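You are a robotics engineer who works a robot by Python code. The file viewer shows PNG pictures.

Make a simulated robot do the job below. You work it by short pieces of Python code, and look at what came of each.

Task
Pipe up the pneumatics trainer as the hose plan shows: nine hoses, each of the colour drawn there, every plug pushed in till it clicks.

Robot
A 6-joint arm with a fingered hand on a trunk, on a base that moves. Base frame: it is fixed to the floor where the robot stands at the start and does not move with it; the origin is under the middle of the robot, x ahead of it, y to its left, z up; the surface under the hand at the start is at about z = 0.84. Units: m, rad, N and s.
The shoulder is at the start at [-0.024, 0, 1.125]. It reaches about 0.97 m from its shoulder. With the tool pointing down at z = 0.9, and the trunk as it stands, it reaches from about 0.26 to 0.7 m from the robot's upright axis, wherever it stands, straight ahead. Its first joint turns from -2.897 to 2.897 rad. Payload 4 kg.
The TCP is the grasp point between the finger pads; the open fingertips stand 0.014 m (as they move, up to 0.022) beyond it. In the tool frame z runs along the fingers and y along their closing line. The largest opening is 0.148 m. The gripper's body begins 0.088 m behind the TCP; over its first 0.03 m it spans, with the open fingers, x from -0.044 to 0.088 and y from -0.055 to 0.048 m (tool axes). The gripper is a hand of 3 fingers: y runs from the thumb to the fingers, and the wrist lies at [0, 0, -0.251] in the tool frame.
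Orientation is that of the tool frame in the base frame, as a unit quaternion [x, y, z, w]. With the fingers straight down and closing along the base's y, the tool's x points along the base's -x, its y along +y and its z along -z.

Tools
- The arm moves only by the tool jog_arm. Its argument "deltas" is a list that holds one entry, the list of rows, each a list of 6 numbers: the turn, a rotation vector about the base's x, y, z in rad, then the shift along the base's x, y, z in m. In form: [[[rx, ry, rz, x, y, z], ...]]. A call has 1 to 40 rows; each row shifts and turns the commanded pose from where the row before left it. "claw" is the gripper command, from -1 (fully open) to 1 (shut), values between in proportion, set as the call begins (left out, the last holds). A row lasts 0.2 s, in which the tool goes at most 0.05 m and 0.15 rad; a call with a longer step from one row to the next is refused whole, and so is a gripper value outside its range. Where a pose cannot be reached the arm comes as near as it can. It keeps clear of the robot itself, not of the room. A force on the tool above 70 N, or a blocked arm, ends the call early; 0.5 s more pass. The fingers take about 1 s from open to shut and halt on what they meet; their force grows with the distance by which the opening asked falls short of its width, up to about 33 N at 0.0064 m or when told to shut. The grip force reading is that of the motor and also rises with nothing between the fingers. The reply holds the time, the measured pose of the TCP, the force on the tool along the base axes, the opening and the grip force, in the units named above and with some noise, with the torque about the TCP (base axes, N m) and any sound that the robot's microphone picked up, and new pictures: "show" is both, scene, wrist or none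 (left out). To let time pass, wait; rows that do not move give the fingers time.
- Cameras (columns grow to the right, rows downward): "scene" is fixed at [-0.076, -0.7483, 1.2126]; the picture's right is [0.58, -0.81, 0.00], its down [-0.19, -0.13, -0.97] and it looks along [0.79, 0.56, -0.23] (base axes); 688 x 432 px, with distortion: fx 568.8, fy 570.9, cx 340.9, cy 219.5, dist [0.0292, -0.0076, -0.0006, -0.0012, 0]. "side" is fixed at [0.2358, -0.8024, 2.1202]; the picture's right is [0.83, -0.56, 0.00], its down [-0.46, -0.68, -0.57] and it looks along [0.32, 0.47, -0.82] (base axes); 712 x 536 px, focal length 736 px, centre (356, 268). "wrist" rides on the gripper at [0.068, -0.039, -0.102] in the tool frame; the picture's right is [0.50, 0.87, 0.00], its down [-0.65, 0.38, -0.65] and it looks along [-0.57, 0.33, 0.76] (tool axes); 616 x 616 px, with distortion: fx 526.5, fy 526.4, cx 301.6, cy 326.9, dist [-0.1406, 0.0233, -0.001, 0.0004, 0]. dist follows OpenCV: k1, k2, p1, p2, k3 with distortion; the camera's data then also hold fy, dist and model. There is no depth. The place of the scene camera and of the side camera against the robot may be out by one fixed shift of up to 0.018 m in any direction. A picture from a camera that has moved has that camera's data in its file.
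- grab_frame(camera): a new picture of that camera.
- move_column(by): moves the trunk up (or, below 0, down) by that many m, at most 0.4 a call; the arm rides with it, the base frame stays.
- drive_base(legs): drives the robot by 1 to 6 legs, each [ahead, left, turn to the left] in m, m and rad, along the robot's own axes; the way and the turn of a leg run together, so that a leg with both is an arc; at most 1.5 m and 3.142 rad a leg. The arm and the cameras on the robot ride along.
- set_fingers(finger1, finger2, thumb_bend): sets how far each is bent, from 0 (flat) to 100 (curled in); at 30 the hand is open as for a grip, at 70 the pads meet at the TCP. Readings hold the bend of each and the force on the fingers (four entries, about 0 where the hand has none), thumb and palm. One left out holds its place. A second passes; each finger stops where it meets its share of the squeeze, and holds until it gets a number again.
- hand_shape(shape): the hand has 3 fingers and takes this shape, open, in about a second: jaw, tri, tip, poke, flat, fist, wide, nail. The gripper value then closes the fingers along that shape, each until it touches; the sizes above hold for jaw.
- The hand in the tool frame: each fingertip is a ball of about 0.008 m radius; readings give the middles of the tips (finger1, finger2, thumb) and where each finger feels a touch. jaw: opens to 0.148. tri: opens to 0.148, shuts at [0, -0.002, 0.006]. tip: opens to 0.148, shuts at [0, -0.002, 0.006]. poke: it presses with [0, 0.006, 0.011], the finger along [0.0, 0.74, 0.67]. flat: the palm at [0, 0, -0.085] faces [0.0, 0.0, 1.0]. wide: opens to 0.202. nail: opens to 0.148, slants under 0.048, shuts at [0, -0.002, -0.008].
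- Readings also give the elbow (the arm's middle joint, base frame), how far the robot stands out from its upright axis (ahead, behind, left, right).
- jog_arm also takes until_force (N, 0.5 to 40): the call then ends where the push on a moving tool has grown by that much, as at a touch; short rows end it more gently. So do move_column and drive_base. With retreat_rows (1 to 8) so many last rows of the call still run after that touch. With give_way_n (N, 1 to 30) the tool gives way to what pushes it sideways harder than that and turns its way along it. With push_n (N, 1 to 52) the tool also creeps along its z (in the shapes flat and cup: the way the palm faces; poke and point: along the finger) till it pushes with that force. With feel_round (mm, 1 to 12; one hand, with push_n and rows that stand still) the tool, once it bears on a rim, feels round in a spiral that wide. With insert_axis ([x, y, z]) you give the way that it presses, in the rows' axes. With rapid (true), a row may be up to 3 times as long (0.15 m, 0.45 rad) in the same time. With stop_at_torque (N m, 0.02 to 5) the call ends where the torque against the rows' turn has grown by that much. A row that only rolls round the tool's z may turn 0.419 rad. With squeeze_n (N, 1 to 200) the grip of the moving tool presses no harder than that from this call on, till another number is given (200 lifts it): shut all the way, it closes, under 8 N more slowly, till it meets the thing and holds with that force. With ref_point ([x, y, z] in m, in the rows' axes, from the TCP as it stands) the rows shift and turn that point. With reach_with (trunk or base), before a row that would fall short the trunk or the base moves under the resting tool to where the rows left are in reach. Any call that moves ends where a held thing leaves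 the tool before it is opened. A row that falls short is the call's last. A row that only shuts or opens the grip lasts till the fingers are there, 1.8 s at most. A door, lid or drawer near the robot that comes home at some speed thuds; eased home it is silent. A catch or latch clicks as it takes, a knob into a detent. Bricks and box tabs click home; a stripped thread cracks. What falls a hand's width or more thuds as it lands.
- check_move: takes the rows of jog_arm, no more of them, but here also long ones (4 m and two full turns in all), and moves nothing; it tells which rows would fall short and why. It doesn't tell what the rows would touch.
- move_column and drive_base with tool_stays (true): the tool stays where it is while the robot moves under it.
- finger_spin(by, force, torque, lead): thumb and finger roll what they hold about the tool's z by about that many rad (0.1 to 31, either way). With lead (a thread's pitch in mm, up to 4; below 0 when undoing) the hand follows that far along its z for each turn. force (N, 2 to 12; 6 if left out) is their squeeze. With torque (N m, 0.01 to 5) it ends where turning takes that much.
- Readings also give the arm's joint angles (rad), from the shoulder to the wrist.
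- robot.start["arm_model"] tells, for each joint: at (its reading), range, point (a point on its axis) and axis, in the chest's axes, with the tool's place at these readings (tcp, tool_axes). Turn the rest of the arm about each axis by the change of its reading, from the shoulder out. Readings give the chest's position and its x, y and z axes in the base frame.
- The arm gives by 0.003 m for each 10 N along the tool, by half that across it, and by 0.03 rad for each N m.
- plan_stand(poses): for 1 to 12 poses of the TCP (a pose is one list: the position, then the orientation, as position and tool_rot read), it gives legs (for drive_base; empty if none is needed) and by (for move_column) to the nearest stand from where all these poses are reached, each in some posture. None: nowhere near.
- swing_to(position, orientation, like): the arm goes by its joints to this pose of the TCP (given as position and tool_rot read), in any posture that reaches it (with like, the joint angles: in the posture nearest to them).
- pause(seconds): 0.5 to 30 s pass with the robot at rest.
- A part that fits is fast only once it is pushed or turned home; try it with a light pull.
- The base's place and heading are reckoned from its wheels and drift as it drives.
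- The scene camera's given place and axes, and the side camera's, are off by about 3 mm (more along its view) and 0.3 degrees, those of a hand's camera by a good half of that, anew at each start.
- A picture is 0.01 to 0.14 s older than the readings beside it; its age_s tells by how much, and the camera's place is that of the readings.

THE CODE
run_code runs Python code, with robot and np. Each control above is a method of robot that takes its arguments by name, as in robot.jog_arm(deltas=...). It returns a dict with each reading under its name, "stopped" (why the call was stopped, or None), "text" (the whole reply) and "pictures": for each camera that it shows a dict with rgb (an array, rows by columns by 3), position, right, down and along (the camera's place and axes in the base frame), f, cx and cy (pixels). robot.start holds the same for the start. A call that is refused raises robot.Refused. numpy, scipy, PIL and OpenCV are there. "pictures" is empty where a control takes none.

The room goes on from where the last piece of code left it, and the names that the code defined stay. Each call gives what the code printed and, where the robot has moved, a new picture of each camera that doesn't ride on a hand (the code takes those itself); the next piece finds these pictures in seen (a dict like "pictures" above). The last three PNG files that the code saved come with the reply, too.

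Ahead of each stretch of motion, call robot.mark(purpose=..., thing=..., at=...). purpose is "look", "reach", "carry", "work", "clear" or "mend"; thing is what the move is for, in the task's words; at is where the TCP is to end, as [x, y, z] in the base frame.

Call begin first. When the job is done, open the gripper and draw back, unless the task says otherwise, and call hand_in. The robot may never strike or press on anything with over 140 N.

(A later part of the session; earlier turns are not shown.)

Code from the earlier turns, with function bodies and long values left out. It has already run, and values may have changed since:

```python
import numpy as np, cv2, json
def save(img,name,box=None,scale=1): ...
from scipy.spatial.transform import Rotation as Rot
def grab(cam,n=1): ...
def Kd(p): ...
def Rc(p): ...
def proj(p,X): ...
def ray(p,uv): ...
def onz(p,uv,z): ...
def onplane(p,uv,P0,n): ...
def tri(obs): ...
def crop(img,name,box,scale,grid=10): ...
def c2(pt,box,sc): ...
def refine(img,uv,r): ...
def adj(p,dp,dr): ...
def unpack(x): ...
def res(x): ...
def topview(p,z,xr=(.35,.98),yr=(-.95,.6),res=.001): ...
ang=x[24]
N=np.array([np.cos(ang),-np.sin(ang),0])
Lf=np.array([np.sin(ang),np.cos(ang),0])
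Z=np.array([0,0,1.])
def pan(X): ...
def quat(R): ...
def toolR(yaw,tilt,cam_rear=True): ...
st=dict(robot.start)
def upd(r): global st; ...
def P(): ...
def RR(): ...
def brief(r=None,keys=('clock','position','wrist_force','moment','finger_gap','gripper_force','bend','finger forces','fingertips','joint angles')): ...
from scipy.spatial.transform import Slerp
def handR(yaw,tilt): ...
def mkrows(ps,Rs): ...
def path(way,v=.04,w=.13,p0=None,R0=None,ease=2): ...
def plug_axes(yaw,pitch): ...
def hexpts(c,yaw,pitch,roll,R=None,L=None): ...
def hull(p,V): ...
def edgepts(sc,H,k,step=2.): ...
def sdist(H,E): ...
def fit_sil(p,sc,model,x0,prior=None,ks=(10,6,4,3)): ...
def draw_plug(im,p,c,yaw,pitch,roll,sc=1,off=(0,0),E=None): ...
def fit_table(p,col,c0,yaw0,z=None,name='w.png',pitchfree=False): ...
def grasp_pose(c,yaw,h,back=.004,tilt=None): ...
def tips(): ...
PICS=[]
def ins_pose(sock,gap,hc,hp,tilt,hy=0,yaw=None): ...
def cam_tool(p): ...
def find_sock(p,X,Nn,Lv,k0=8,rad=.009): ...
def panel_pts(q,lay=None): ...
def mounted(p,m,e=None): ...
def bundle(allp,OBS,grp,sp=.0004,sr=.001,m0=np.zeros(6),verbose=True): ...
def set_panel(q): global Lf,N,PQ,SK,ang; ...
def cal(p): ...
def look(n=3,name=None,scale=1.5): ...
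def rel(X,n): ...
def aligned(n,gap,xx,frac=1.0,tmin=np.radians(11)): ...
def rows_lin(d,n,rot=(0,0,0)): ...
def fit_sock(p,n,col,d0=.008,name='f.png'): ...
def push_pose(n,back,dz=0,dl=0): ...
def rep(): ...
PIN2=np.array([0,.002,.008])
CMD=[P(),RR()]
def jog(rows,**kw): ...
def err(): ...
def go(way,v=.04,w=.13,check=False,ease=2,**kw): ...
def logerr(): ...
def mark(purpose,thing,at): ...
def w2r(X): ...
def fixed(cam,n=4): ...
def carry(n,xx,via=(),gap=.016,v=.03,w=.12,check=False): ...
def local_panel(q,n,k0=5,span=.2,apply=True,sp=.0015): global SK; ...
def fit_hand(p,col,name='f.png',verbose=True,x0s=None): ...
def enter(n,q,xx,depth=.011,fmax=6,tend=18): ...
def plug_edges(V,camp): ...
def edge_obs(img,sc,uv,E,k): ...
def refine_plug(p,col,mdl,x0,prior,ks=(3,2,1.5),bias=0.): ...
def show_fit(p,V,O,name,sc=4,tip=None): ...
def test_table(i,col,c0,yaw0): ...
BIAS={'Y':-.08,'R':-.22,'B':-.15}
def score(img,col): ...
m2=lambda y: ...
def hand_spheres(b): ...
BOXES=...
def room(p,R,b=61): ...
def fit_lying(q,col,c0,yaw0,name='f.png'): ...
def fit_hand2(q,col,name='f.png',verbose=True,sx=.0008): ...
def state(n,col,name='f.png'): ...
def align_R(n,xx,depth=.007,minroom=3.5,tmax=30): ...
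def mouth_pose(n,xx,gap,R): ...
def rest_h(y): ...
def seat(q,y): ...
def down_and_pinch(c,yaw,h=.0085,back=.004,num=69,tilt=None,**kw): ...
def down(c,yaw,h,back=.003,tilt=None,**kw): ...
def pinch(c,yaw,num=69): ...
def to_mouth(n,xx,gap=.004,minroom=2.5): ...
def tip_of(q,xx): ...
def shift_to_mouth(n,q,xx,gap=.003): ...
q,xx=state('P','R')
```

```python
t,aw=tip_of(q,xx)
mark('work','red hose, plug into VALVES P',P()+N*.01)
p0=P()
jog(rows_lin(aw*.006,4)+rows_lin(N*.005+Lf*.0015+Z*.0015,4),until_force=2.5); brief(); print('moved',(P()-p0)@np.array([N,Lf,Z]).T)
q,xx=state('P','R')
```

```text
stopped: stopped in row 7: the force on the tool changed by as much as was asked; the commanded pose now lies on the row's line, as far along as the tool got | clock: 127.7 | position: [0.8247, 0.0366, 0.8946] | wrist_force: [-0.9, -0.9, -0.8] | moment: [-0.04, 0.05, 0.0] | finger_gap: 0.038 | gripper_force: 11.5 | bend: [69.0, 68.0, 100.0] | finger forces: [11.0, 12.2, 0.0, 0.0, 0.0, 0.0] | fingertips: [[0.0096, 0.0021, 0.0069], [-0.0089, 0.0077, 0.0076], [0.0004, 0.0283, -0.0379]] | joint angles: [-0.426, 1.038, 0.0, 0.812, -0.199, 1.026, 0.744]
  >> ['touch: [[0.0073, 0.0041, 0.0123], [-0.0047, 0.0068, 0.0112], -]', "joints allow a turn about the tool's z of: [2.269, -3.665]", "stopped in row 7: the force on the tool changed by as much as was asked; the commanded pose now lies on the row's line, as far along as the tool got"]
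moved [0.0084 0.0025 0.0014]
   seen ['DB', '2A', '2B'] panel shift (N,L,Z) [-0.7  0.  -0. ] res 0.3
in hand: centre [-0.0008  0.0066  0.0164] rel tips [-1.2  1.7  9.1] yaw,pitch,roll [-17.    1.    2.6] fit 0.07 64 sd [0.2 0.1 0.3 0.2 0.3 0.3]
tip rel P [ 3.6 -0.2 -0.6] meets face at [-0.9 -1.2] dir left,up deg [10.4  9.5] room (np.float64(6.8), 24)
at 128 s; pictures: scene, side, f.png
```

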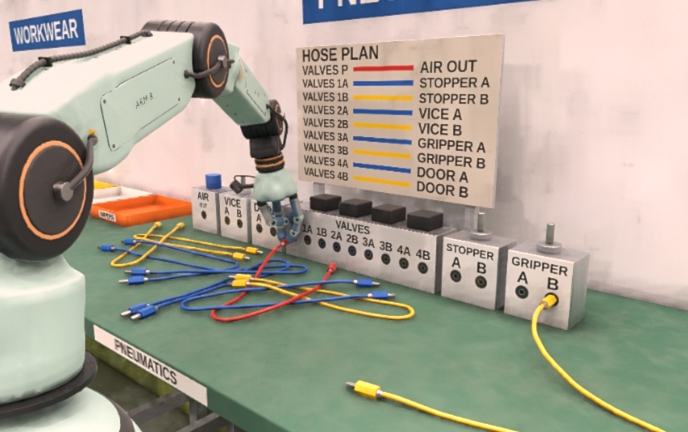

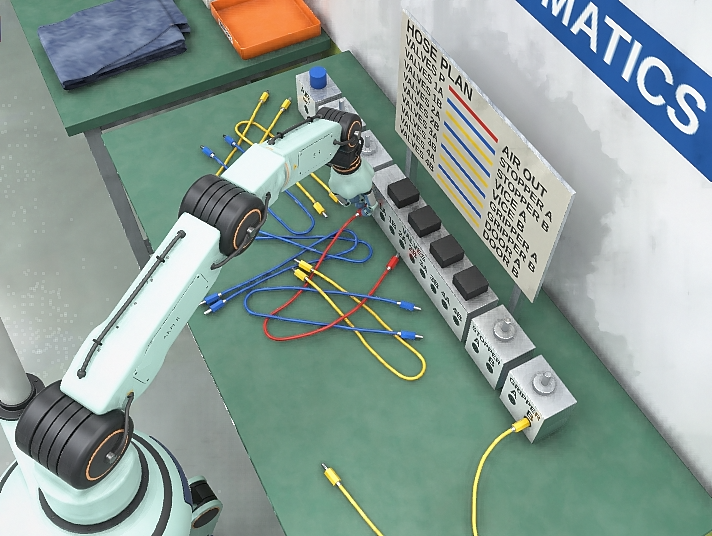

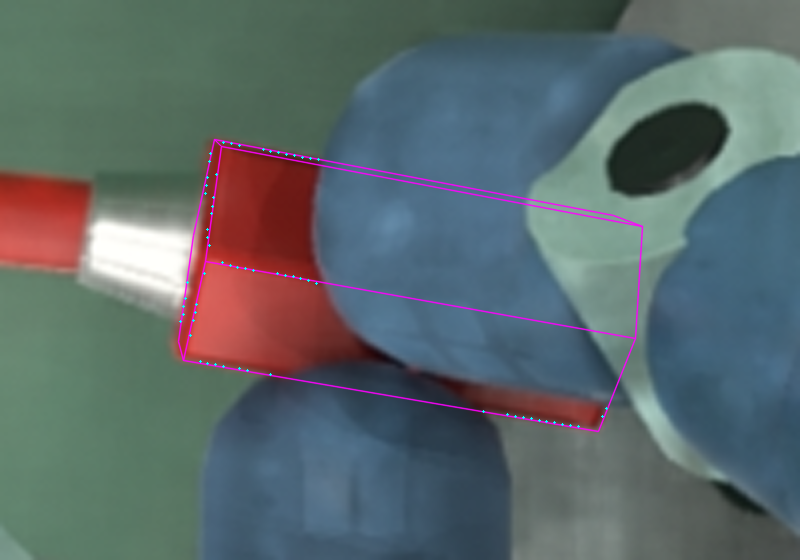

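```python
def swing_rows(q,xx,dyaw,dtilt,extra,k):
    t,aw=tip_of(q,xx); rv=Z*dyaw-Lf*dtilt; ps=[];Rs=[]
    for s_ in np.linspace(0,1,k+1):
        Rr=Rot.from_rotvec(rv*s_).as_matrix(); ps.append(t+Rr@(q['T']-t)+extra*s_); Rs.append(Rr@q['Rt'])
    return mkrows(ps,Rs),ps[-1],Rs[-1]
rows,pe,Re=swing_rows(q,xx,np.radians(-8),np.radians(-2),Z*.002+N*.001,4)
print(room(pe,Re,69),room(pe+N*.004,Re,69))
p0=P()
jog(rows,until_force=4); brief(); print('moved',(P()-p0)@np.array([N,Lf,Z]).T)
q,xx=state('P','R')
```

```text
(np.float64(2.2), 7) (np.float64(-1.6), 7)
stopped: stopped in row 4: the held thing left the tool; the commanded pose is now the measured one | clock: 128.9 | position: [0.8242, 0.0388, 0.8983] | wrist_force: [0.0, -0.6, 0.2] | moment: [0.03, -0.02, 0.02] | finger_gap: 0.036 | gripper_force: 0.4 | bend: [70.0, 69.0, 100.0] | finger forces: [0.0, 0.3, 0.0, 0.1, 0.0, 0.0] | fingertips: [[0.0083, 0.0044, 0.0065], [-0.0086, 0.005, 0.0061], [0.0004, 0.0283, -0.0379]] | joint angles: [-0.431, 1.086, 0.0, 0.702, -0.19, 1.122, 0.82]
  >> ['touch: [-, [-0.0058, 0.0077, 0.0146], -]', "joints allow a turn about the tool's z of: [2.094, -3.84]", 'stopped in row 4: the held thing left the tool; the commanded pose is now the measured one']
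moved [-0.0007  0.0021  0.0037]
   seen ['DB', '2B'] panel shift (N,L,Z) [ 0.1 -0.3  0.4] res 0.2
in hand: centre [-0.0008  0.0049  0.0168] rel tips [-0.7  0.2 10.5] yaw,pitch,roll [-22.7  -5.5  -6.3] fit 0.05 58 sd [0.3 0.1 0.5 1.1 1.6 0.3]
tip rel P [1.7 3.2 4.2] meets face at [2.9 3.7] dir left,up deg [11.2 14.1] room (np.float64(3.3), 7)
at 129 s; pictures: scene, side, f.png
```

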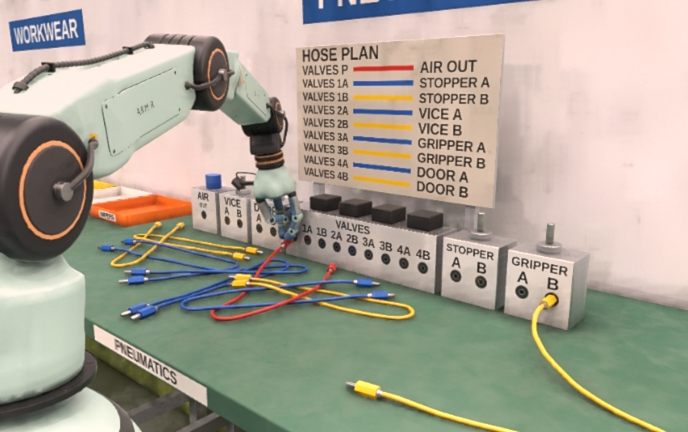

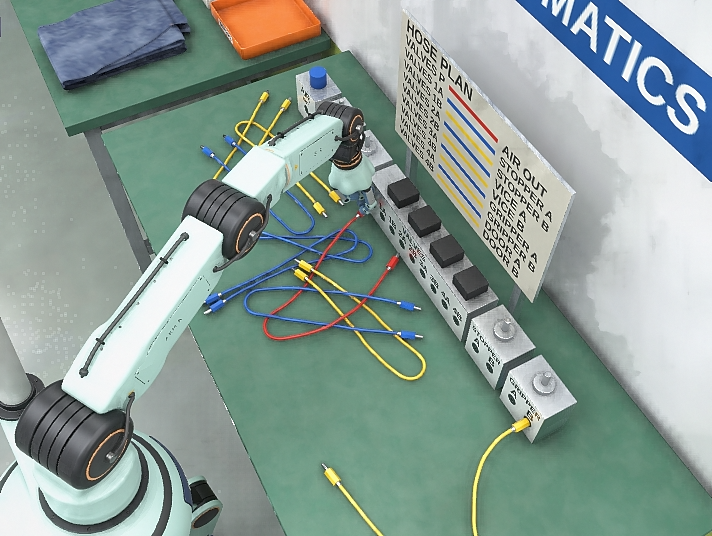

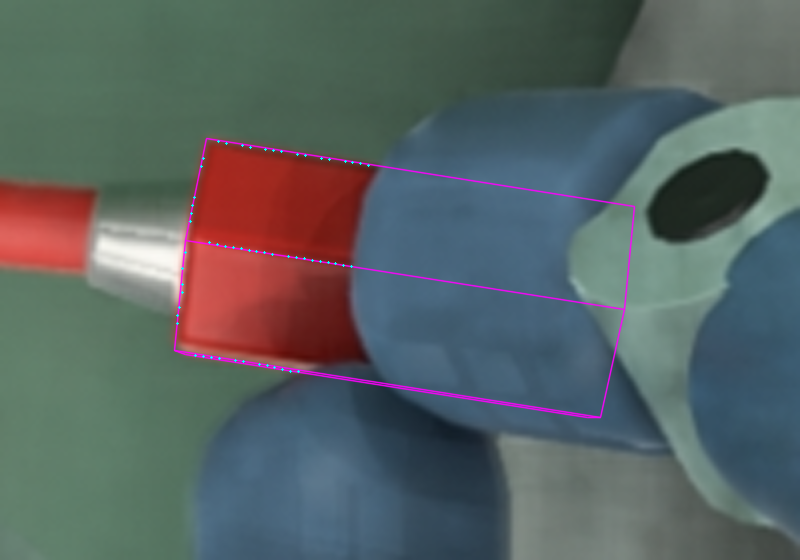

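```python
import inspect
print(BOXES, st)
q=look(4,'w.png')
s=fixed('scene'); d=fixed('side')
u=proj(s,SK['P'])[0]; print(u)
crop(s['rgb'],'s.png',(int(u[0]-150),int(u[1]-110),int(u[0]+150),int(u[1]+100)),4,0)
save(d['rgb'],'d.png',scale=1.5)
```

```text
[(0, 0.07, -0.364, 0.028, 0.952), (0.012, 0.058, -0.33, 0, 0.972), (0.097, 0.105, -0.42, 0.09, 1.29), (0, 0.07, 0.28, 0.384, 0.952), (0, 0.07, 0.16, 0.264, 0.952), (0, 0.07, 0.04, 0.144, 0.952), (0, 0.07, -0.48, -0.376, 0.952), (0, 0.07, -0.6000000000000001, -0.49600000000000005, 0.952), (0.017, 0.053, 0.314, 0.35000000000000003, 1.0), (0.017, 0.053, 0.194, 0.22999999999999998, 1.0), (0.017, 0.053, 0.074, 0.11, 1.0), (0.017, 0.053, -0.446, -0.41, 1.0), (0.017, 0.053, -0.5660000000000001, -0.53, 1.0)] {'stopped': 'stopped in row 4: the held thing left the tool; the commanded pose is now the measured one', 'text': "clock: 128.9\nposition: [0.8242, 0.0388, 0.8983]\ntool_rot: [0.808, 0.583, 0.047, 0.069]\nwrist_force: [0.0, -0.6, 0.2]\nmoment: [0.03, -0.02, 0.02]\nfinger_gap: 0.036\ngripper_force: 0.4\nshape: fingers\nbend: [70.0, 69.0, 100.0]\nfinger forces: [0.0, 0.3, 0.0, 0.1, 0.0, 0.0]\nfingertips: [[0.0083, 0.0044, 0.0065], [-0.0086, 0.005, 0.0061], [0.0004, 0.0283, -0.0379]]\ntouch: [-, [-0.0058, 0.0077, 0.0146], -]\njoint angles: [-0.431, 1.086, 0.0, 0.702, -0.19, 1.122, 0.82]\nelbow: [0.4812, -0.0921, 1.225]\njoints allow a turn about the tool's z of: [2.094, -3.84]\ntrunk travel left (down, up): [-0.275, 0.042]\nrobot x, y, heading: [0.1707, -0.2428, 0.007]\nstands out: [0.694, 0.278, 0.387, 0.26]\nchest position: [0.1169, -0.24, 1.1286]\nchest axes: [[0.9912, 0.0044, -0.132], [-0.0044, 1.0, 0.0002], [0.132, 0.0004, 0.9912]]\nstopped in row 4: the held thing left the tool; the commanded pose is now the measured one",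 'clock': 128.9, 'position': [0.8242, 0.0388, 0.8983], 'tool_rot': [0.808, 0.583, 0.047, 0.069], 'wrist_force': [0.0, -0.6, 0.2], 'moment': [0.03, -0.02, 0.02], 'finger_gap': 0.036, 'gripper_force': 0.4, 'shape': 'fingers', 'bend': [70.0, 69.0, 100.0], 'finger forces': [0.0, 0.3, 0.0, 0.1, 0.0, 0.0], 'fingertips': [[0.0083, 0.0044, 0.0065], [-0.0086, 0.005, 0.0061], [0.0004, 0.0283, -0.0379]], 'touch': [None, [-0.0058, 0.0077, 0.0146], None], 'joint angles': [-0.431, 1.086, 0.0, 0.702, -0.19, 1.122, 0.82], 'elbow': [0.4812, -0.0921, 1.225], "joints allow a turn about the tool's z of": [2.094, -3.84], 'trunk travel left (down, up)': [-0.275, 0.042], 'robot x, y, heading': [0.1707, -0.2428, 0.007], 'stands out': [0.694, 0.278, 0.387, 0.26], 'chest position': [0.1169, -0.24, 1.1286], 'chest axes': [[0.9912, 0.0044, -0.132], [-0.0044, 1.0, 0.0002], [0.132, 0.0004, 0.9912]], 'stopped in row 4': 'the held thing left the tool; the commanded pose is now the measured one', 'pictures': {}}
[293.5977 235.9892]
at 129 s; pictures: w.png, s.png, d.png
```

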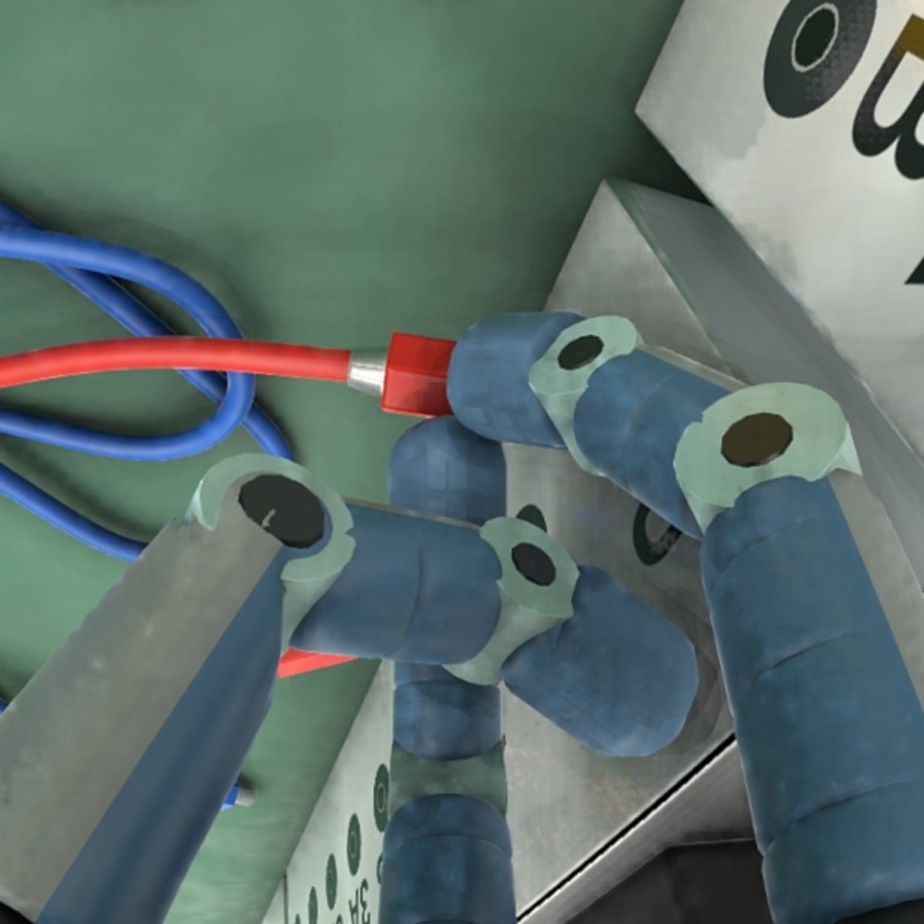

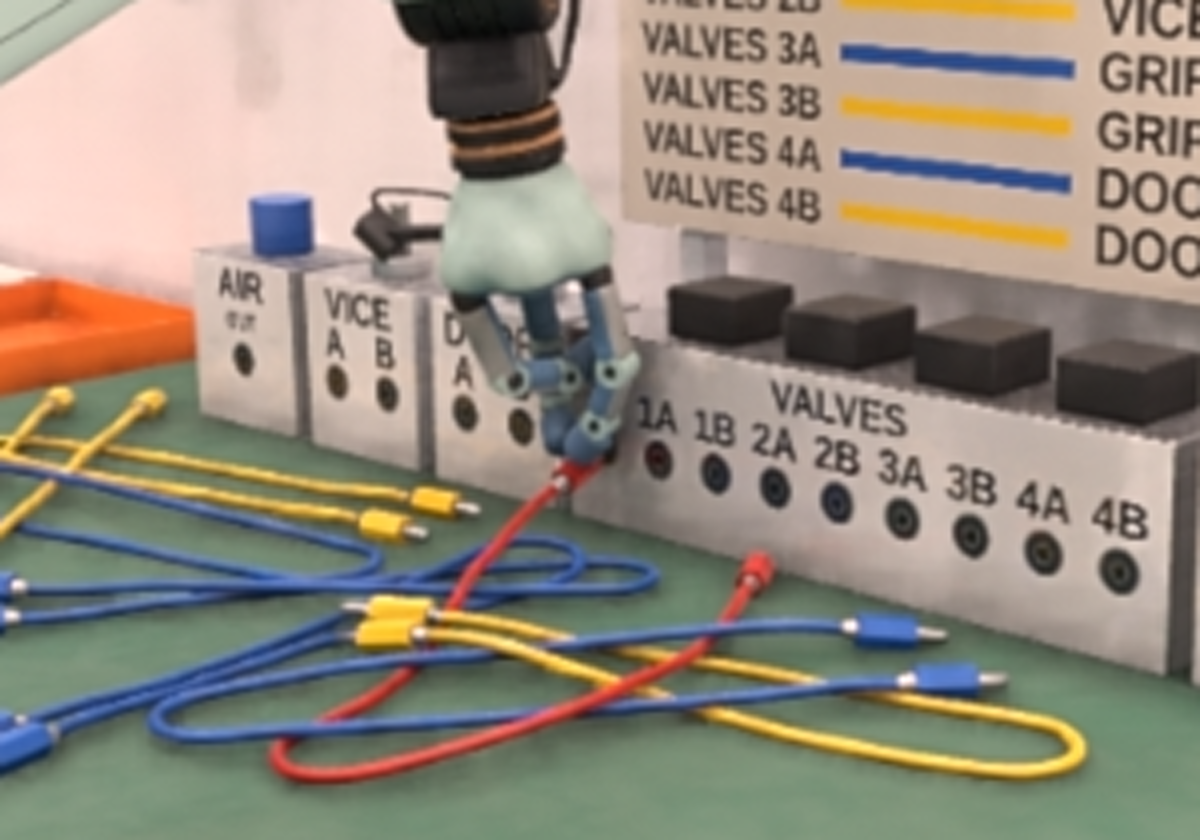

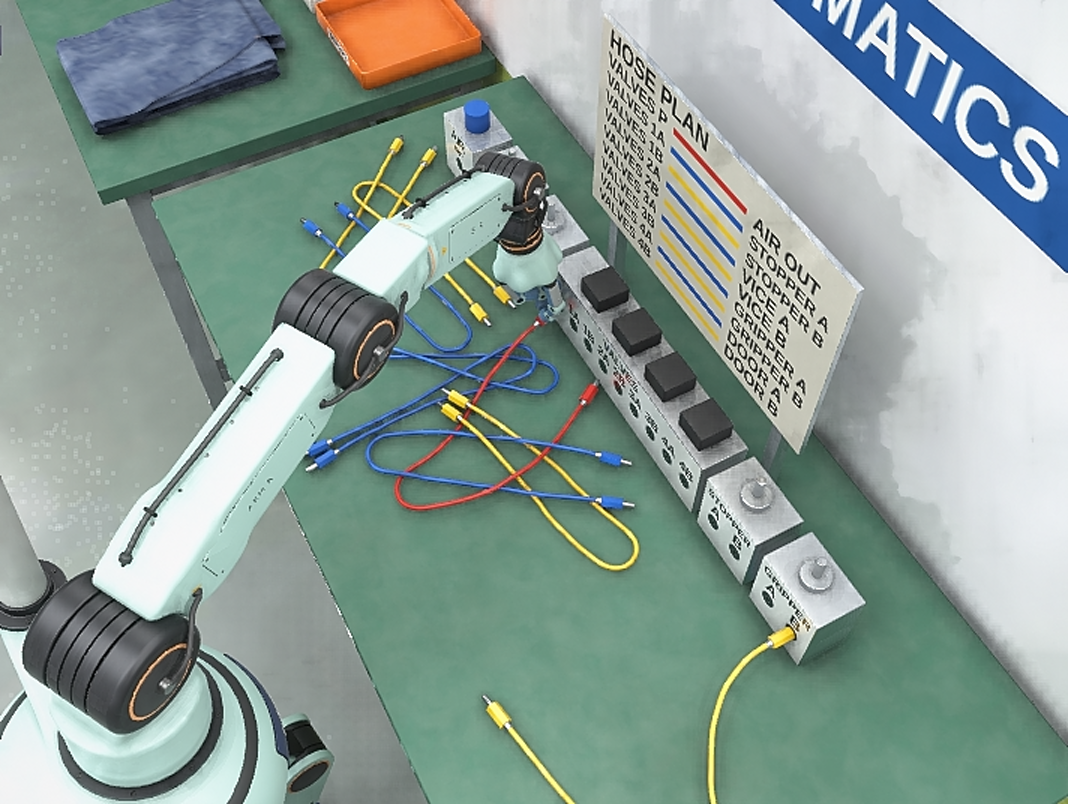

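```python
last=None
for i,p in enumerate(PICS):
    ft=np.array(p['st']['fingertips'])[:2]
    s_=str((ft*1000).round(1).tolist())
    if s_!=last: print(i,s_)
    last=s_
q,xx=state('P','R')
y,c=fit_sock(q,'P','R',d0=.004,name='g.png')
```

```text
0 [[24.5, 14.2, 5.7], [-24.3, 14.2, 5.7]]
1 [[21.3, 13.7, 5.8], [-22.1, 12.7, 5.6]]
2 [[21.3, 13.7, 5.8], [-21.2, 12.9, 6.3]]
3 [[14.4, 6.8, 5.6], [-12.6, 7.7, 6.9]]
4 [[11.2, 5.0, 9.0], [-12.4, 5.5, 8.9]]
5 [[10.4, 3.4, 8.2], [-10.0, 2.8, 8.1]]
7 [[10.0, 1.9, 7.5], [-10.0, 2.8, 8.1]]
9 [[10.1, -0.1, 7.5], [-10.3, 1.8, 6.6]]
10 [[9.7, 8.0, 6.0], [-8.2, 9.5, 4.5]]
11 [[21.0, 11.2, 6.0], [-19.8, 10.4, 6.6]]
12 [[10.7, 2.0, 8.2], [-8.2, 3.2, 7.6]]
13 [[6.6, -5.3, 5.1], [-13.0, 11.1, 8.4]]
14 [[20.5, 9.5, 7.0], [-19.2, 12.0, 6.2]]
15 [[6.1, 4.0, 6.3], [-16.3, 6.1, 9.7]]
16 [[6.7, 2.7, 6.2], [-10.3, 3.2, 6.2]]
17 [[7.0, 3.0, 4.5], [-10.9, 2.3, 4.3]]
18 [[7.8, -0.1, 5.2], [-9.3, 0.6, 5.3]]
19 [[21.3, 11.4, 5.7], [-20.4, 11.4, 6.5]]
21 [[10.9, 3.9, 7.1], [-9.8, 4.8, 7.5]]
22 [[10.5, 3.5, 6.8], [-8.6, 6.2, 7.3]]
24 [[11.4, 2.9, 7.4], [-7.9, 5.9, 6.8]]
25 [[9.3, 12.0, 5.5], [-13.1, 10.5, 6.7]]
26 [[10.7, 0.0, 5.7], [-0.2, 5.7, 2.2]]
27 [[18.8, 10.8, 6.3], [-19.3, 11.4, 5.4]]
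28 [[15.5, 3.0, 10.1], [-9.9, 8.4, 7.4]]
29 [[14.3, 4.1, 10.0], [-8.3, 8.6, 4.3]]
33 [[15.0, 1.9, 9.2], [-7.6, 9.1, 3.9]]
34 [[10.4, -4.1, 7.4], [-6.1, 15.1, 5.1]]
35 [[11.1, -5.1, 5.7], [-9.8, 10.6, 5.8]]
36 [[5.7, -8.4, 2.8], [-9.3, 6.5, 5.6]]
37 [[19.0, 12.0, 5.9], [-19.3, 11.1, 5.6]]
38 [[5.9, 2.9, 6.1], [-5.2, 2.3, 5.6]]
39 [[18.7, 10.6, 6.1], [-19.4, 11.5, 6.1]]
40 [[13.1, 7.2, 6.3], [-14.9, 6.4, 7.2]]
41 [[13.2, 7.7, 5.2], [-12.8, 8.3, 6.0]]
42 [[19.1, 10.8, 6.2], [-20.0, 12.2, 7.1]]
43 [[13.6, 7.0, 9.0], [-16.3, 8.1, 8.9]]
44 [[12.6, 5.1, 9.1], [-16.7, 7.1, 8.3]]
45 [[11.2, 3.7, 10.3], [-15.6, 4.7, 9.3]]
46 [[7.9, 3.0, 8.6], [-11.1, 2.6, 9.3]]
47 [[18.9, 10.8, 6.9], [-21.5, 12.1, 8.3]]
48 [[11.3, 3.8, 8.4], [-11.1, 4.0, 8.8]]
49 [[11.1, 5.0, 7.2], [-10.1, 5.8, 7.7]]
50 [[11.1, 5.0, 7.2], [-10.4, 6.5, 8.8]]
51 [[10.9, 3.7, 7.1], [-8.9, 7.2, 7.0]]
52 [[10.9, 3.7, 7.1], [-7.5, 8.7, 6.6]]
53 [[9.6, 2.1, 6.9], [-8.9, 7.7, 7.6]]
54 [[8.3, 4.4, 6.5], [-8.6, 5.0, 6.1]]
   seen ['DB', '2B'] panel shift (N,L,Z) [ 0.1 -0.3  0.4] res 0.2
in hand: centre [-0.0015  0.0049  0.0179] rel tips [-1.3  0.2 11.6] yaw,pitch,roll [-18.5   2.   -6.2] fit 0.07 60 sd [0.3 0.1 0.6 0.4 0.4 0.4]
tip rel P [ 2.8  0.2 -0.5] meets face at [-0.1 -0.9] dir left,up deg [6.7 6.9] room (np.float64(3.4), 7)
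P stem depth mm 2.9 left,up,roll deg [   6.4    6.4 -303. ] off [-0.3 -1.9] fit 0.13 0.42
at 129 s; pictures: f.png, g.png
```

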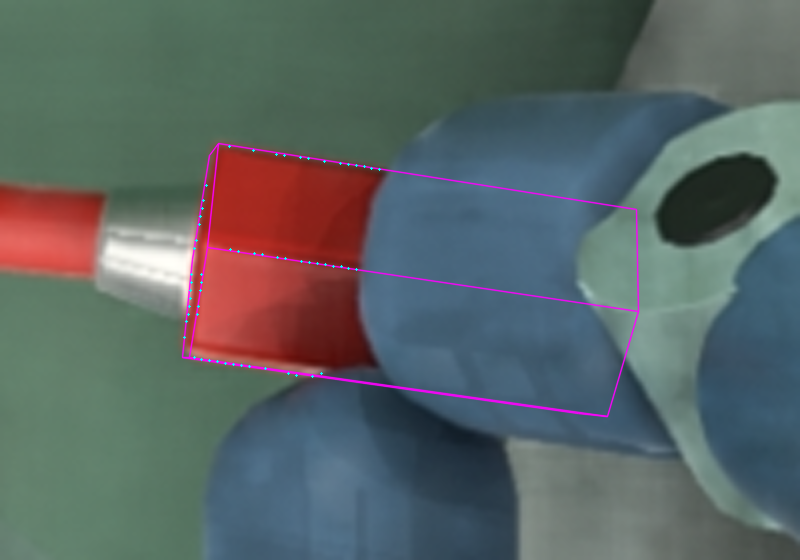

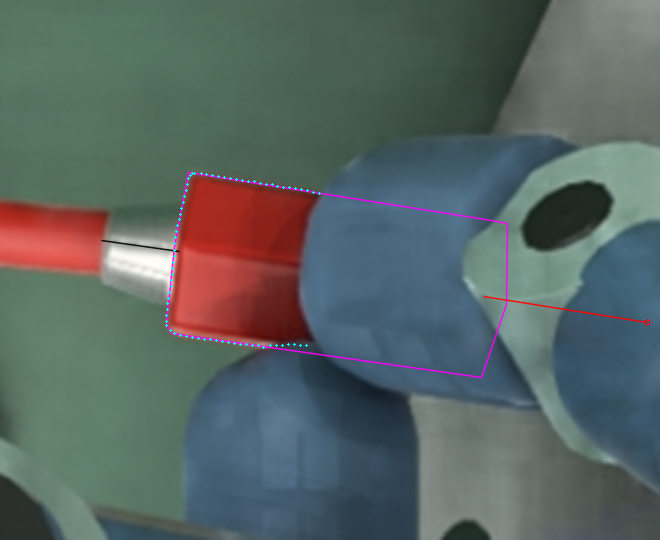

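```python
CUR='P'; rep()
def tip_pose(X,R,pin=None): return np.array(X)-R@(PIN2 if pin is None else np.array(pin)),R
PINC=np.array([0,.004,.007])
R1=handR(-ang,np.radians(22)); t0=tips()[:2].mean(0)
X1=SK['P']-N*.0495-Lf*.006+Z*.012
Rm=Slerp([0,1],Rot.from_matrix([CMD[1],R1]))(.15).as_matrix()
way=[(CMD[0]+Z*.004-N*.001,CMD[1]),tip_pose(X1,R1,PINC)]
for p_,R_ in way: print(room(p_,R_,69),room(p_,R_,63))
mark('mend','red hose plug at VALVES P',way[-1][0])
go(way,v=.01,w=.08); brief(); err()
upd(robot.set_fingers(finger1=64,finger2=64)); rep()
q=look(4,'w.png'); local_panel(q,'P')
y,c=fit_sock(q,'P','R',d0=.004,name='g.png')
```

```text
tips rel [-30.2  -2.5   7.5] thumb [-14.5  -5.1  55. ] F(N,L,Z) [ 0.1 -0.6  0.2]
(np.float64(5.8), 7) (np.float64(-0.7), 7)
(np.float64(35.4), 24) (np.float64(32.9), 15)
stopped: None | clock: 131.3 | position: [0.804, 0.0373, 0.902] | wrist_force: [0.9, 0.4, 0.0] | moment: [0.01, 0.0, -0.02] | finger_gap: 0.0372 | gripper_force: 0.1 | bend: [69.0, 69.0, 100.0] | finger forces: [0.0, 0.0, 0.0, 0.0, 0.0, 0.1] | fingertips: [[0.0082, 0.0048, 0.0059], [-0.0081, 0.0047, 0.0057], [0.0, 0.0277, -0.04]] | joint angles: [-0.469, 0.848, 0.0, 1.234, -0.442, 0.653, 0.88]
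  >> ["joints allow a turn about the tool's z of: [2.094, -3.84]"]
   meas-cmd (N,L,Z) mm [ 0.2  1.1 -0.3] rot mrad [ 1. -5.  7.]
   tips rel [-44.5  -5.2  14.4] thumb [-44.5  -4.4  63.7] F(N,L,Z) [ 0.3 -0.3  0.1]
   seen ['DB', '2A', '2B'] panel shift (N,L,Z) [-1.1  0.3 -0.6] res 0.5
P stem depth mm 5.7 left,up,roll deg [26.4 20.8 19.2] off [ 0.1 -0. ] fit 0.12 0.5
at 132 s; pictures: scene, side, w.png, g.png
```

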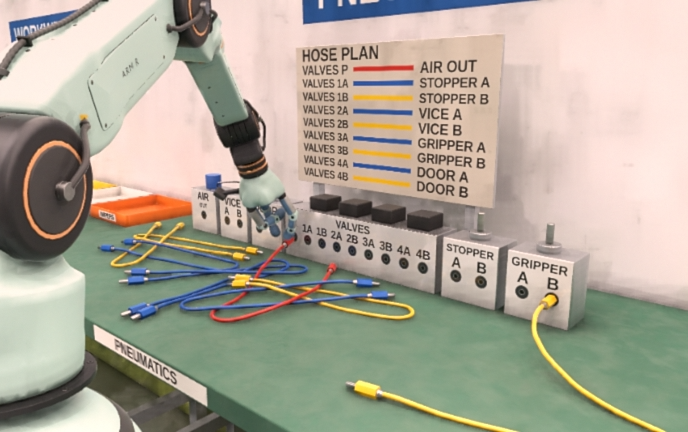

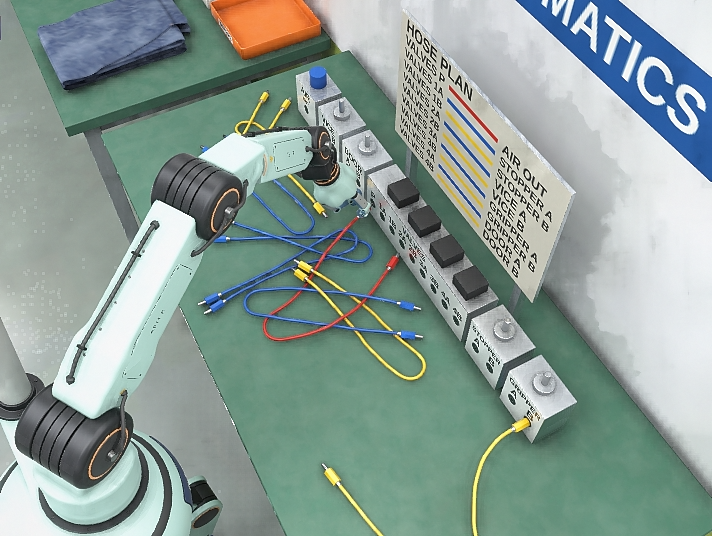

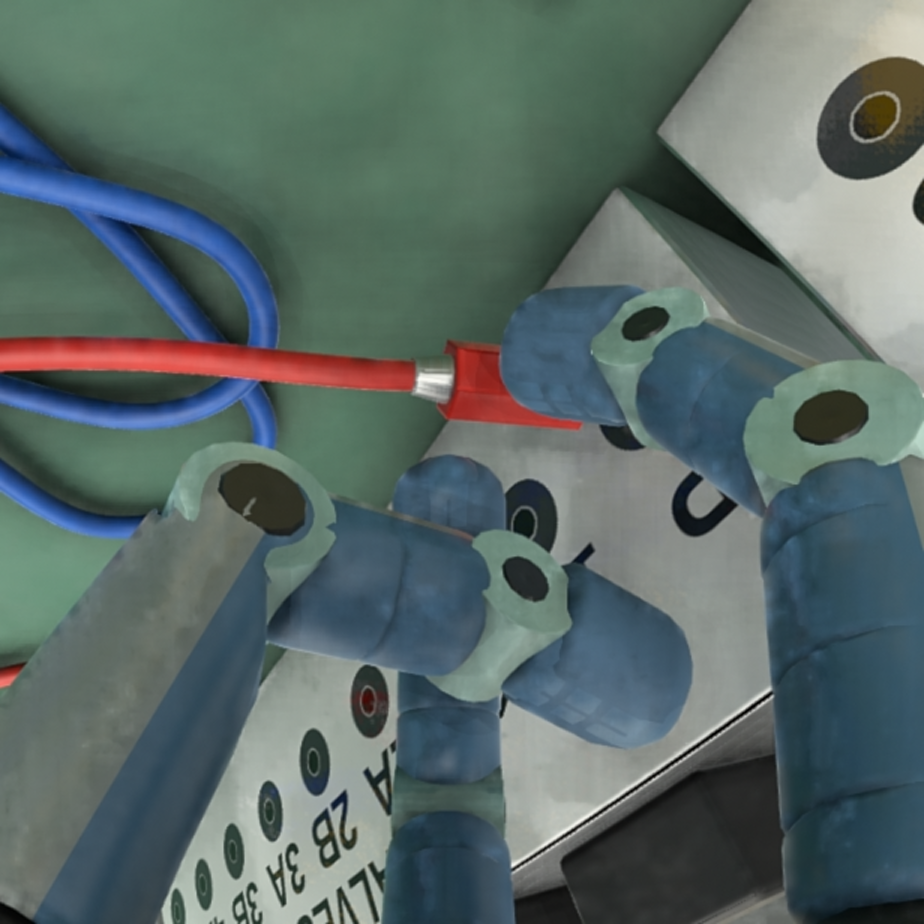

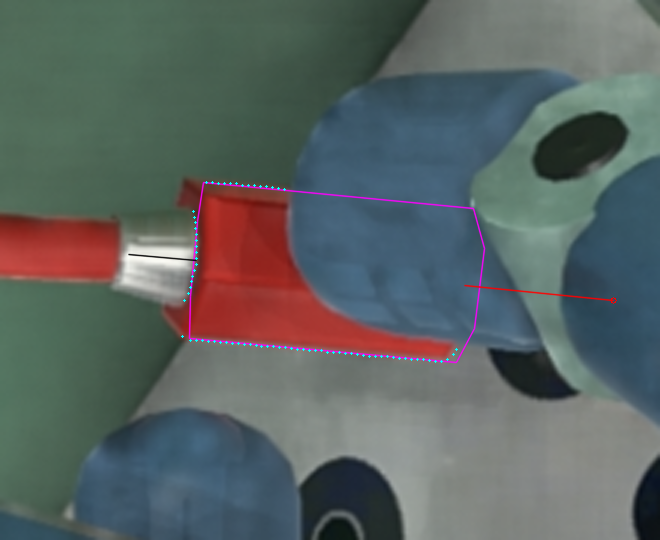

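```python
def fit_in(q,n,col,d0=.005,name='f.png',so=.0005,spread=.15):
    """plug whose stem sits in socket n -> depth,left,up,roll,offL,offZ"""
    def cen(y):
        a=plug_axes(-ang+y[1],y[2])[0]; return SK[n]+Lf*y[4]+Z*y[5]+a*(y[0]-.030)
    mdl=lambda y: hexpts(cen(y),-ang+y[1],y[2],y[3]); sc=score(q['rgb'],col); res=[]
    for d in (d0-.003,d0+.003):
        for l,u in ((0,0),(spread,spread),(-spread,spread),(0,spread)):
            for r0 in (0,.52):
                res.append(fit_sil(q,sc,mdl,[d,l,u,r0,0,0],prior=lambda y:[y[1]/.15,y[2]/.15,y[4]/so,y[5]/so],ks=(10,6,3,2)))
    res.sort(key=lambda f:-f[3]); best=None; seen_=[]
    for f in res:
        y0=f[0].copy(); y0[3]=(y0[3]+np.pi/6)%(np.pi/3)-np.pi/6
        if any(np.abs((y0-s_)/[.001,.03,.03,.1,.001,.001]).max()<1 for s_ in seen_): continue
        seen_.append(y0)
        r=refine_plug(q,col,mdl,y0,lambda y:[y[4]/so*.4,y[5]/so*.4],ks=(4,3,2,1.5),bias=BIAS[col])
        if r[3] is not None:
            s_=len(r[1])/(1+r[2]*3)
            if best is None or s_>best[0]: best=(s_,r)
        if len(seen_)>=8: break
    if best is None: print('no plug'); return None
    y,O,md,sd=best[1]; y[3]=(y[3]+np.pi/6)%(np.pi/3)-np.pi/6
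    print(n,'depth',round(y[0]*1e3,1),'left,up,roll',np.degrees(y[1:4]).round(1),'off',(y[4:]*1e3).round(1),'fit',round(md,2),len(O),'sd',(sd*[1e3,57,57,57,1e3,1e3]).round(1))
    show_fit(q,mdl(y),O,name); a=plug_axes(-ang+y[1],y[2])[0]
    return y,cen(y),a
y,c,a=fit_in(q,'P','R',.003); print(rel(c-a*.0215,'P')*1000)
```

```text
P depth 2.7 left,up,roll [16.7 10.9  3.5] off [0.2 0.1] fit 0.09 67 sd [0.3 0.6 0.7 0.5 0.3 0.4]
[-45.8796 -13.6102  -9.1551]
at 132 s; pictures: f.png
```

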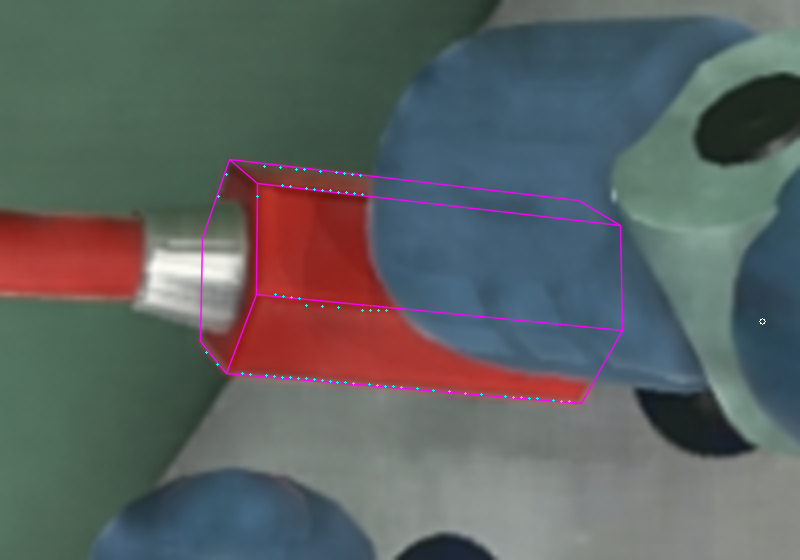

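```python
PINC=np.array([0,.006,.006])
X=c-a*.0228-Z*.001
R2=handR(-ang+np.radians(10),np.radians(22))
p2,_=tip_pose(X,R2,PINC); print(room(p2,R2,64))
mark('mend','red hose plug at VALVES P',p2)
e=P()-CMD[0]
go([(p2+Z*.012-e*[.6,.6,0],R2),(p2-e*[.6,.6,0],R2)],v=.012,w=.08); err()
pin=P()+RR()@PINC; print('pinch pt - target',((pin-X)@np.array([N,Lf,Z]).T*1000).round(1)); brief()
q=look(3); y,c,a=fit_in(q,'P','R',.003); print(rel(c-a*.0228,'P')*1000, rel(pin,'P')*1000)
```

```text
(np.float64(28.7), 15)
   meas-cmd (N,L,Z) mm [ 0.3 -0.3 -0.8] rot mrad [ 0. -5.  2.]
pinch pt - target [ 0.2 -0.9 -0.7]
stopped: None | clock: 133.9 | position: [0.8026, 0.0266, 0.8765] | wrist_force: [0.0, -0.4, -0.4] | moment: [-0.02, 0.0, 0.0] | finger_gap: 0.0359 | gripper_force: 0.0 | bend: [64.0, 64.0, 100.0] | finger forces: [0.0, 0.1, 0.1, 0.0, 0.1, 0.1] | fingertips: [[0.0158, 0.0091, 0.0059], [-0.0164, 0.0098, 0.0067], [0.0006, 0.0281, -0.0393]] | joint angles: [-0.433, 0.853, 0.0, 1.304, -0.38, 0.525, 0.654]
  >> ["joints allow a turn about the tool's z of: [2.269, -3.665]"]
P depth 11.5 left,up,roll [21.3 16.1  1. ] off [-4.9 -3.9] fit 0.11 105 sd [0.5 0.4 0.4 0.3 0.2 0.3]
[-36.9436 -19.3296 -15.3053] [-46.8899 -14.856  -11.1403]
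at 134 s; pictures: scene, side, f.png
```

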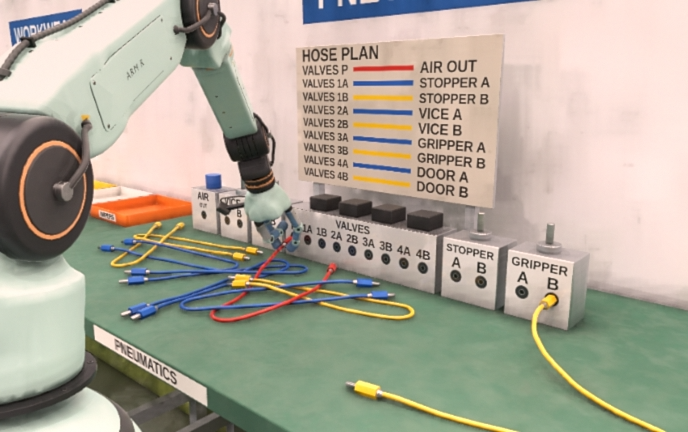

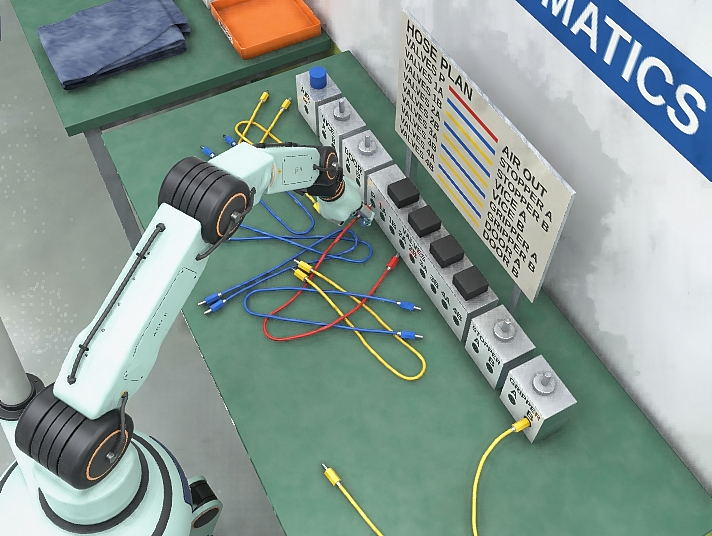

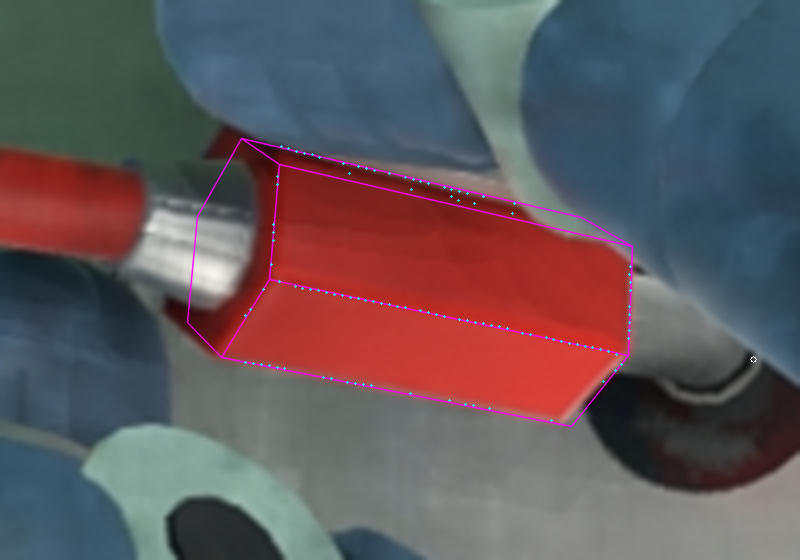

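```python
def refit_in(q,n,col,y0,name='f.png',so=.0005):
    cen=lambda y: SK[n]+Lf*y[4]+Z*y[5]+plug_axes(-ang+y[1],y[2])[0]*(y[0]-.030)
    mdl=lambda y: hexpts(cen(y),-ang+y[1],y[2],y[3])
    y,O,md,sd=refine_plug(q,col,mdl,y0,lambda y:[y[4]/so*.4,y[5]/so*.4],ks=(8,6,4,3,2,1.5),bias=BIAS[col])
    print(n,'depth',round(y[0]*1e3,1),'left,up,roll',np.degrees(y[1:4]).round(1),'off',(y[4:]*1e3).round(1),'fit',round(md,2),len(O))
    show_fit(q,mdl(y),O,name); return y,cen(y),plug_axes(-ang+y[1],y[2])[0]
y,c,a=refit_in(q,'P','R',np.r_[.0027,np.radians([16.7,10.9,3.5]),0,0],'e.png')
upd(robot.set_fingers(finger1=68,finger2=68)); brief(); rep()
q=look(3,'w.png'); y,c,a=refit_in(q,'P','R',y)
```

```text
P depth 11.6 left,up,roll [21.4 16.2  0.9] off [-5.  -3.9] fit 0.1 105
stopped: None | clock: 134.8 | position: [0.8027, 0.0267, 0.8766] | wrist_force: [-0.9, 0.5, 0.1] | moment: [0.0, 0.01, 0.02] | finger_gap: 0.0363 | gripper_force: 0.0 | bend: [68.0, 68.0, 100.0] | finger forces: [0.0, 0.0, 0.1, 0.1, 0.1, 0.0] | fingertips: [[0.0101, 0.0063, 0.0063], [-0.0108, 0.0059, 0.0064], [0.0006, 0.0281, -0.0393]] | joint angles: [-0.433, 0.853, 0.0, 1.304, -0.38, 0.525, 0.654]
  >> ['mean force: [0.35, -0.11, 0.11]']
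   tips rel [-46.5 -15.1 -11.3] thumb [-43.7 -13.6  39.3] F(N,L,Z) [-0.9  0.4  0.1]
P depth 3.2 left,up,roll [16.5 11.6  4.3] off [0.  1.1] fit 0.11 68
at 135 s; pictures: scene, side, e.png, w.png, f.png
```

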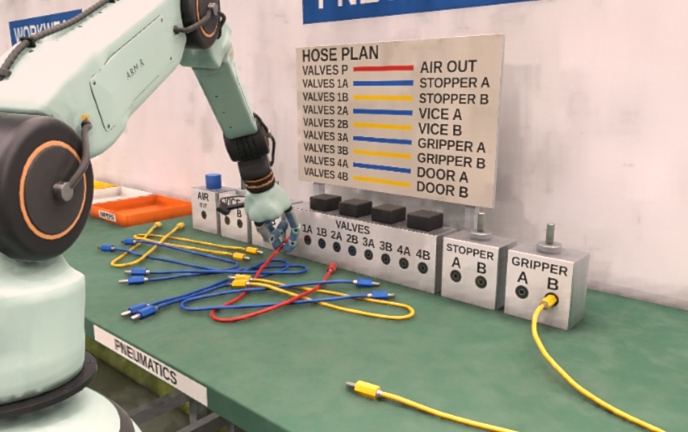

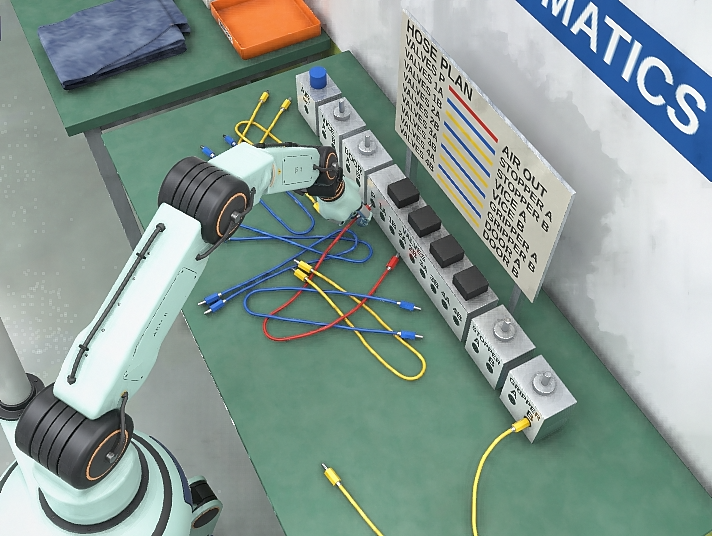

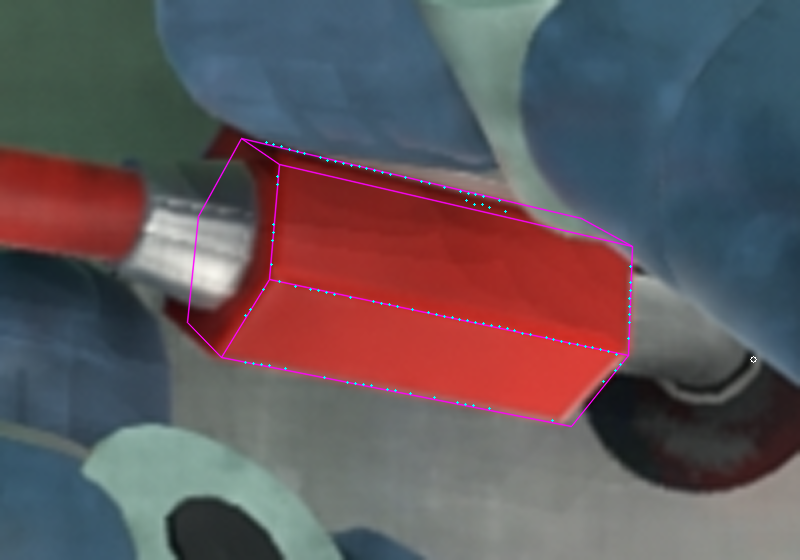

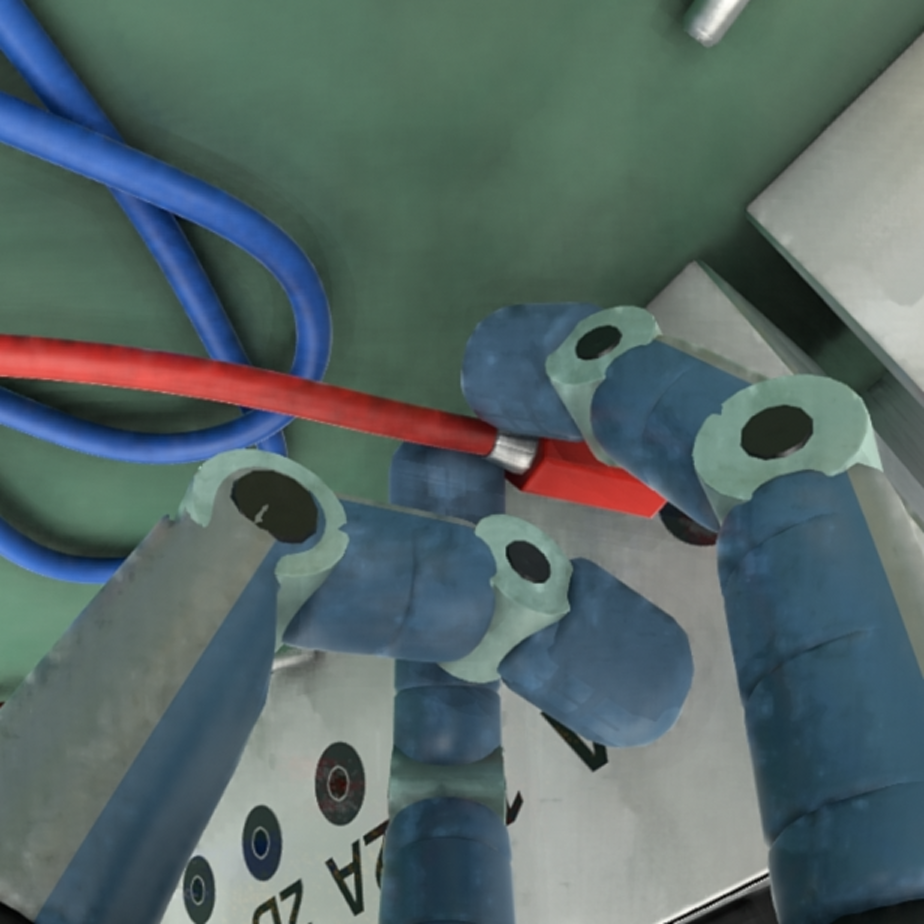

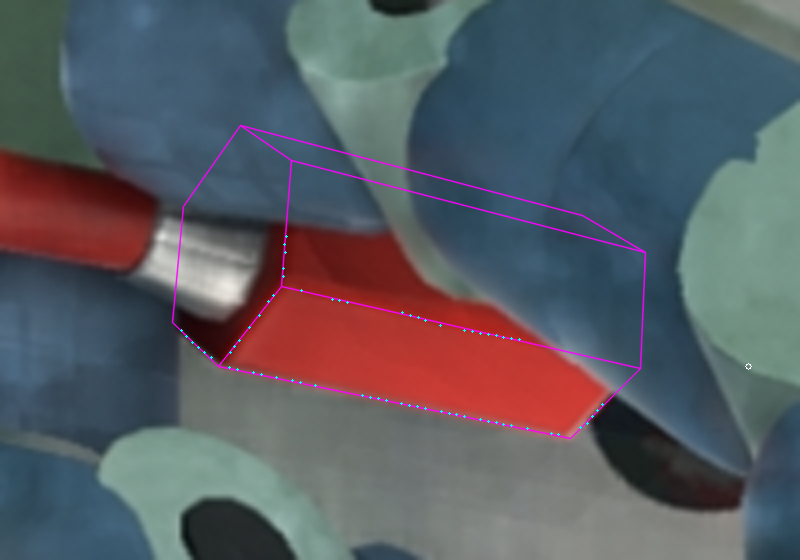

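```python
R3=handR(-ang,np.radians(22)); e=P()-CMD[0]
mark('work','red hose plug into VALVES P',tip_pose(SK['P']-N*.0405,R3,PINC)[0])
Xa=SK['P']-N*.0478-Lf*.0075-Z*.0065; Xb=SK['P']-N*.048-Z*.002
Rm=handR(-ang+np.radians(5),np.radians(22))
go([(tip_pose(Xa,Rm,PINC)[0]-e*.6,Rm),(tip_pose(Xb,R3,PINC)[0]-e*.6,R3)],v=.006,w=.06); brief(); rep()
q=look(3,'w.png'); y,c,a=refit_in(q,'P','R',np.r_[.004,np.radians([2,1,4]),0,0],so=.0002)
```

```text
stopped: None | clock: 136.5 | position: [0.8033, 0.0445, 0.886] | wrist_force: [-1.2, -1.9, -0.7] | moment: [0.02, 0.01, -0.04] | finger_gap: 0.0363 | gripper_force: 1.1 | bend: [68.0, 68.0, 100.0] | finger forces: [0.0, 2.4, 0.1, 0.0, 0.0, 0.1] | fingertips: [[0.011, 0.0055, 0.0058], [-0.0103, 0.0063, 0.006], [0.0006, 0.0281, -0.0393]] | joint angles: [-0.478, 0.881, 0.0, 1.22, -0.454, 0.642, 0.902]
  >> ['touch: [-, [-0.0077, 0.0127, 0.0084], -]', "joints allow a turn about the tool's z of: [2.094, -3.84]"]
   tips rel [-48.2   2.   -1.6] thumb [-44.6   2.2  48.6] F(N,L,Z) [-1.  -2.  -0.7]
P depth 5.3 left,up,roll [-1.4  2.3  5.6] off [-0.1  0.3] fit 0.04 63
at 137 s; pictures: scene, side, w.png, f.png
```

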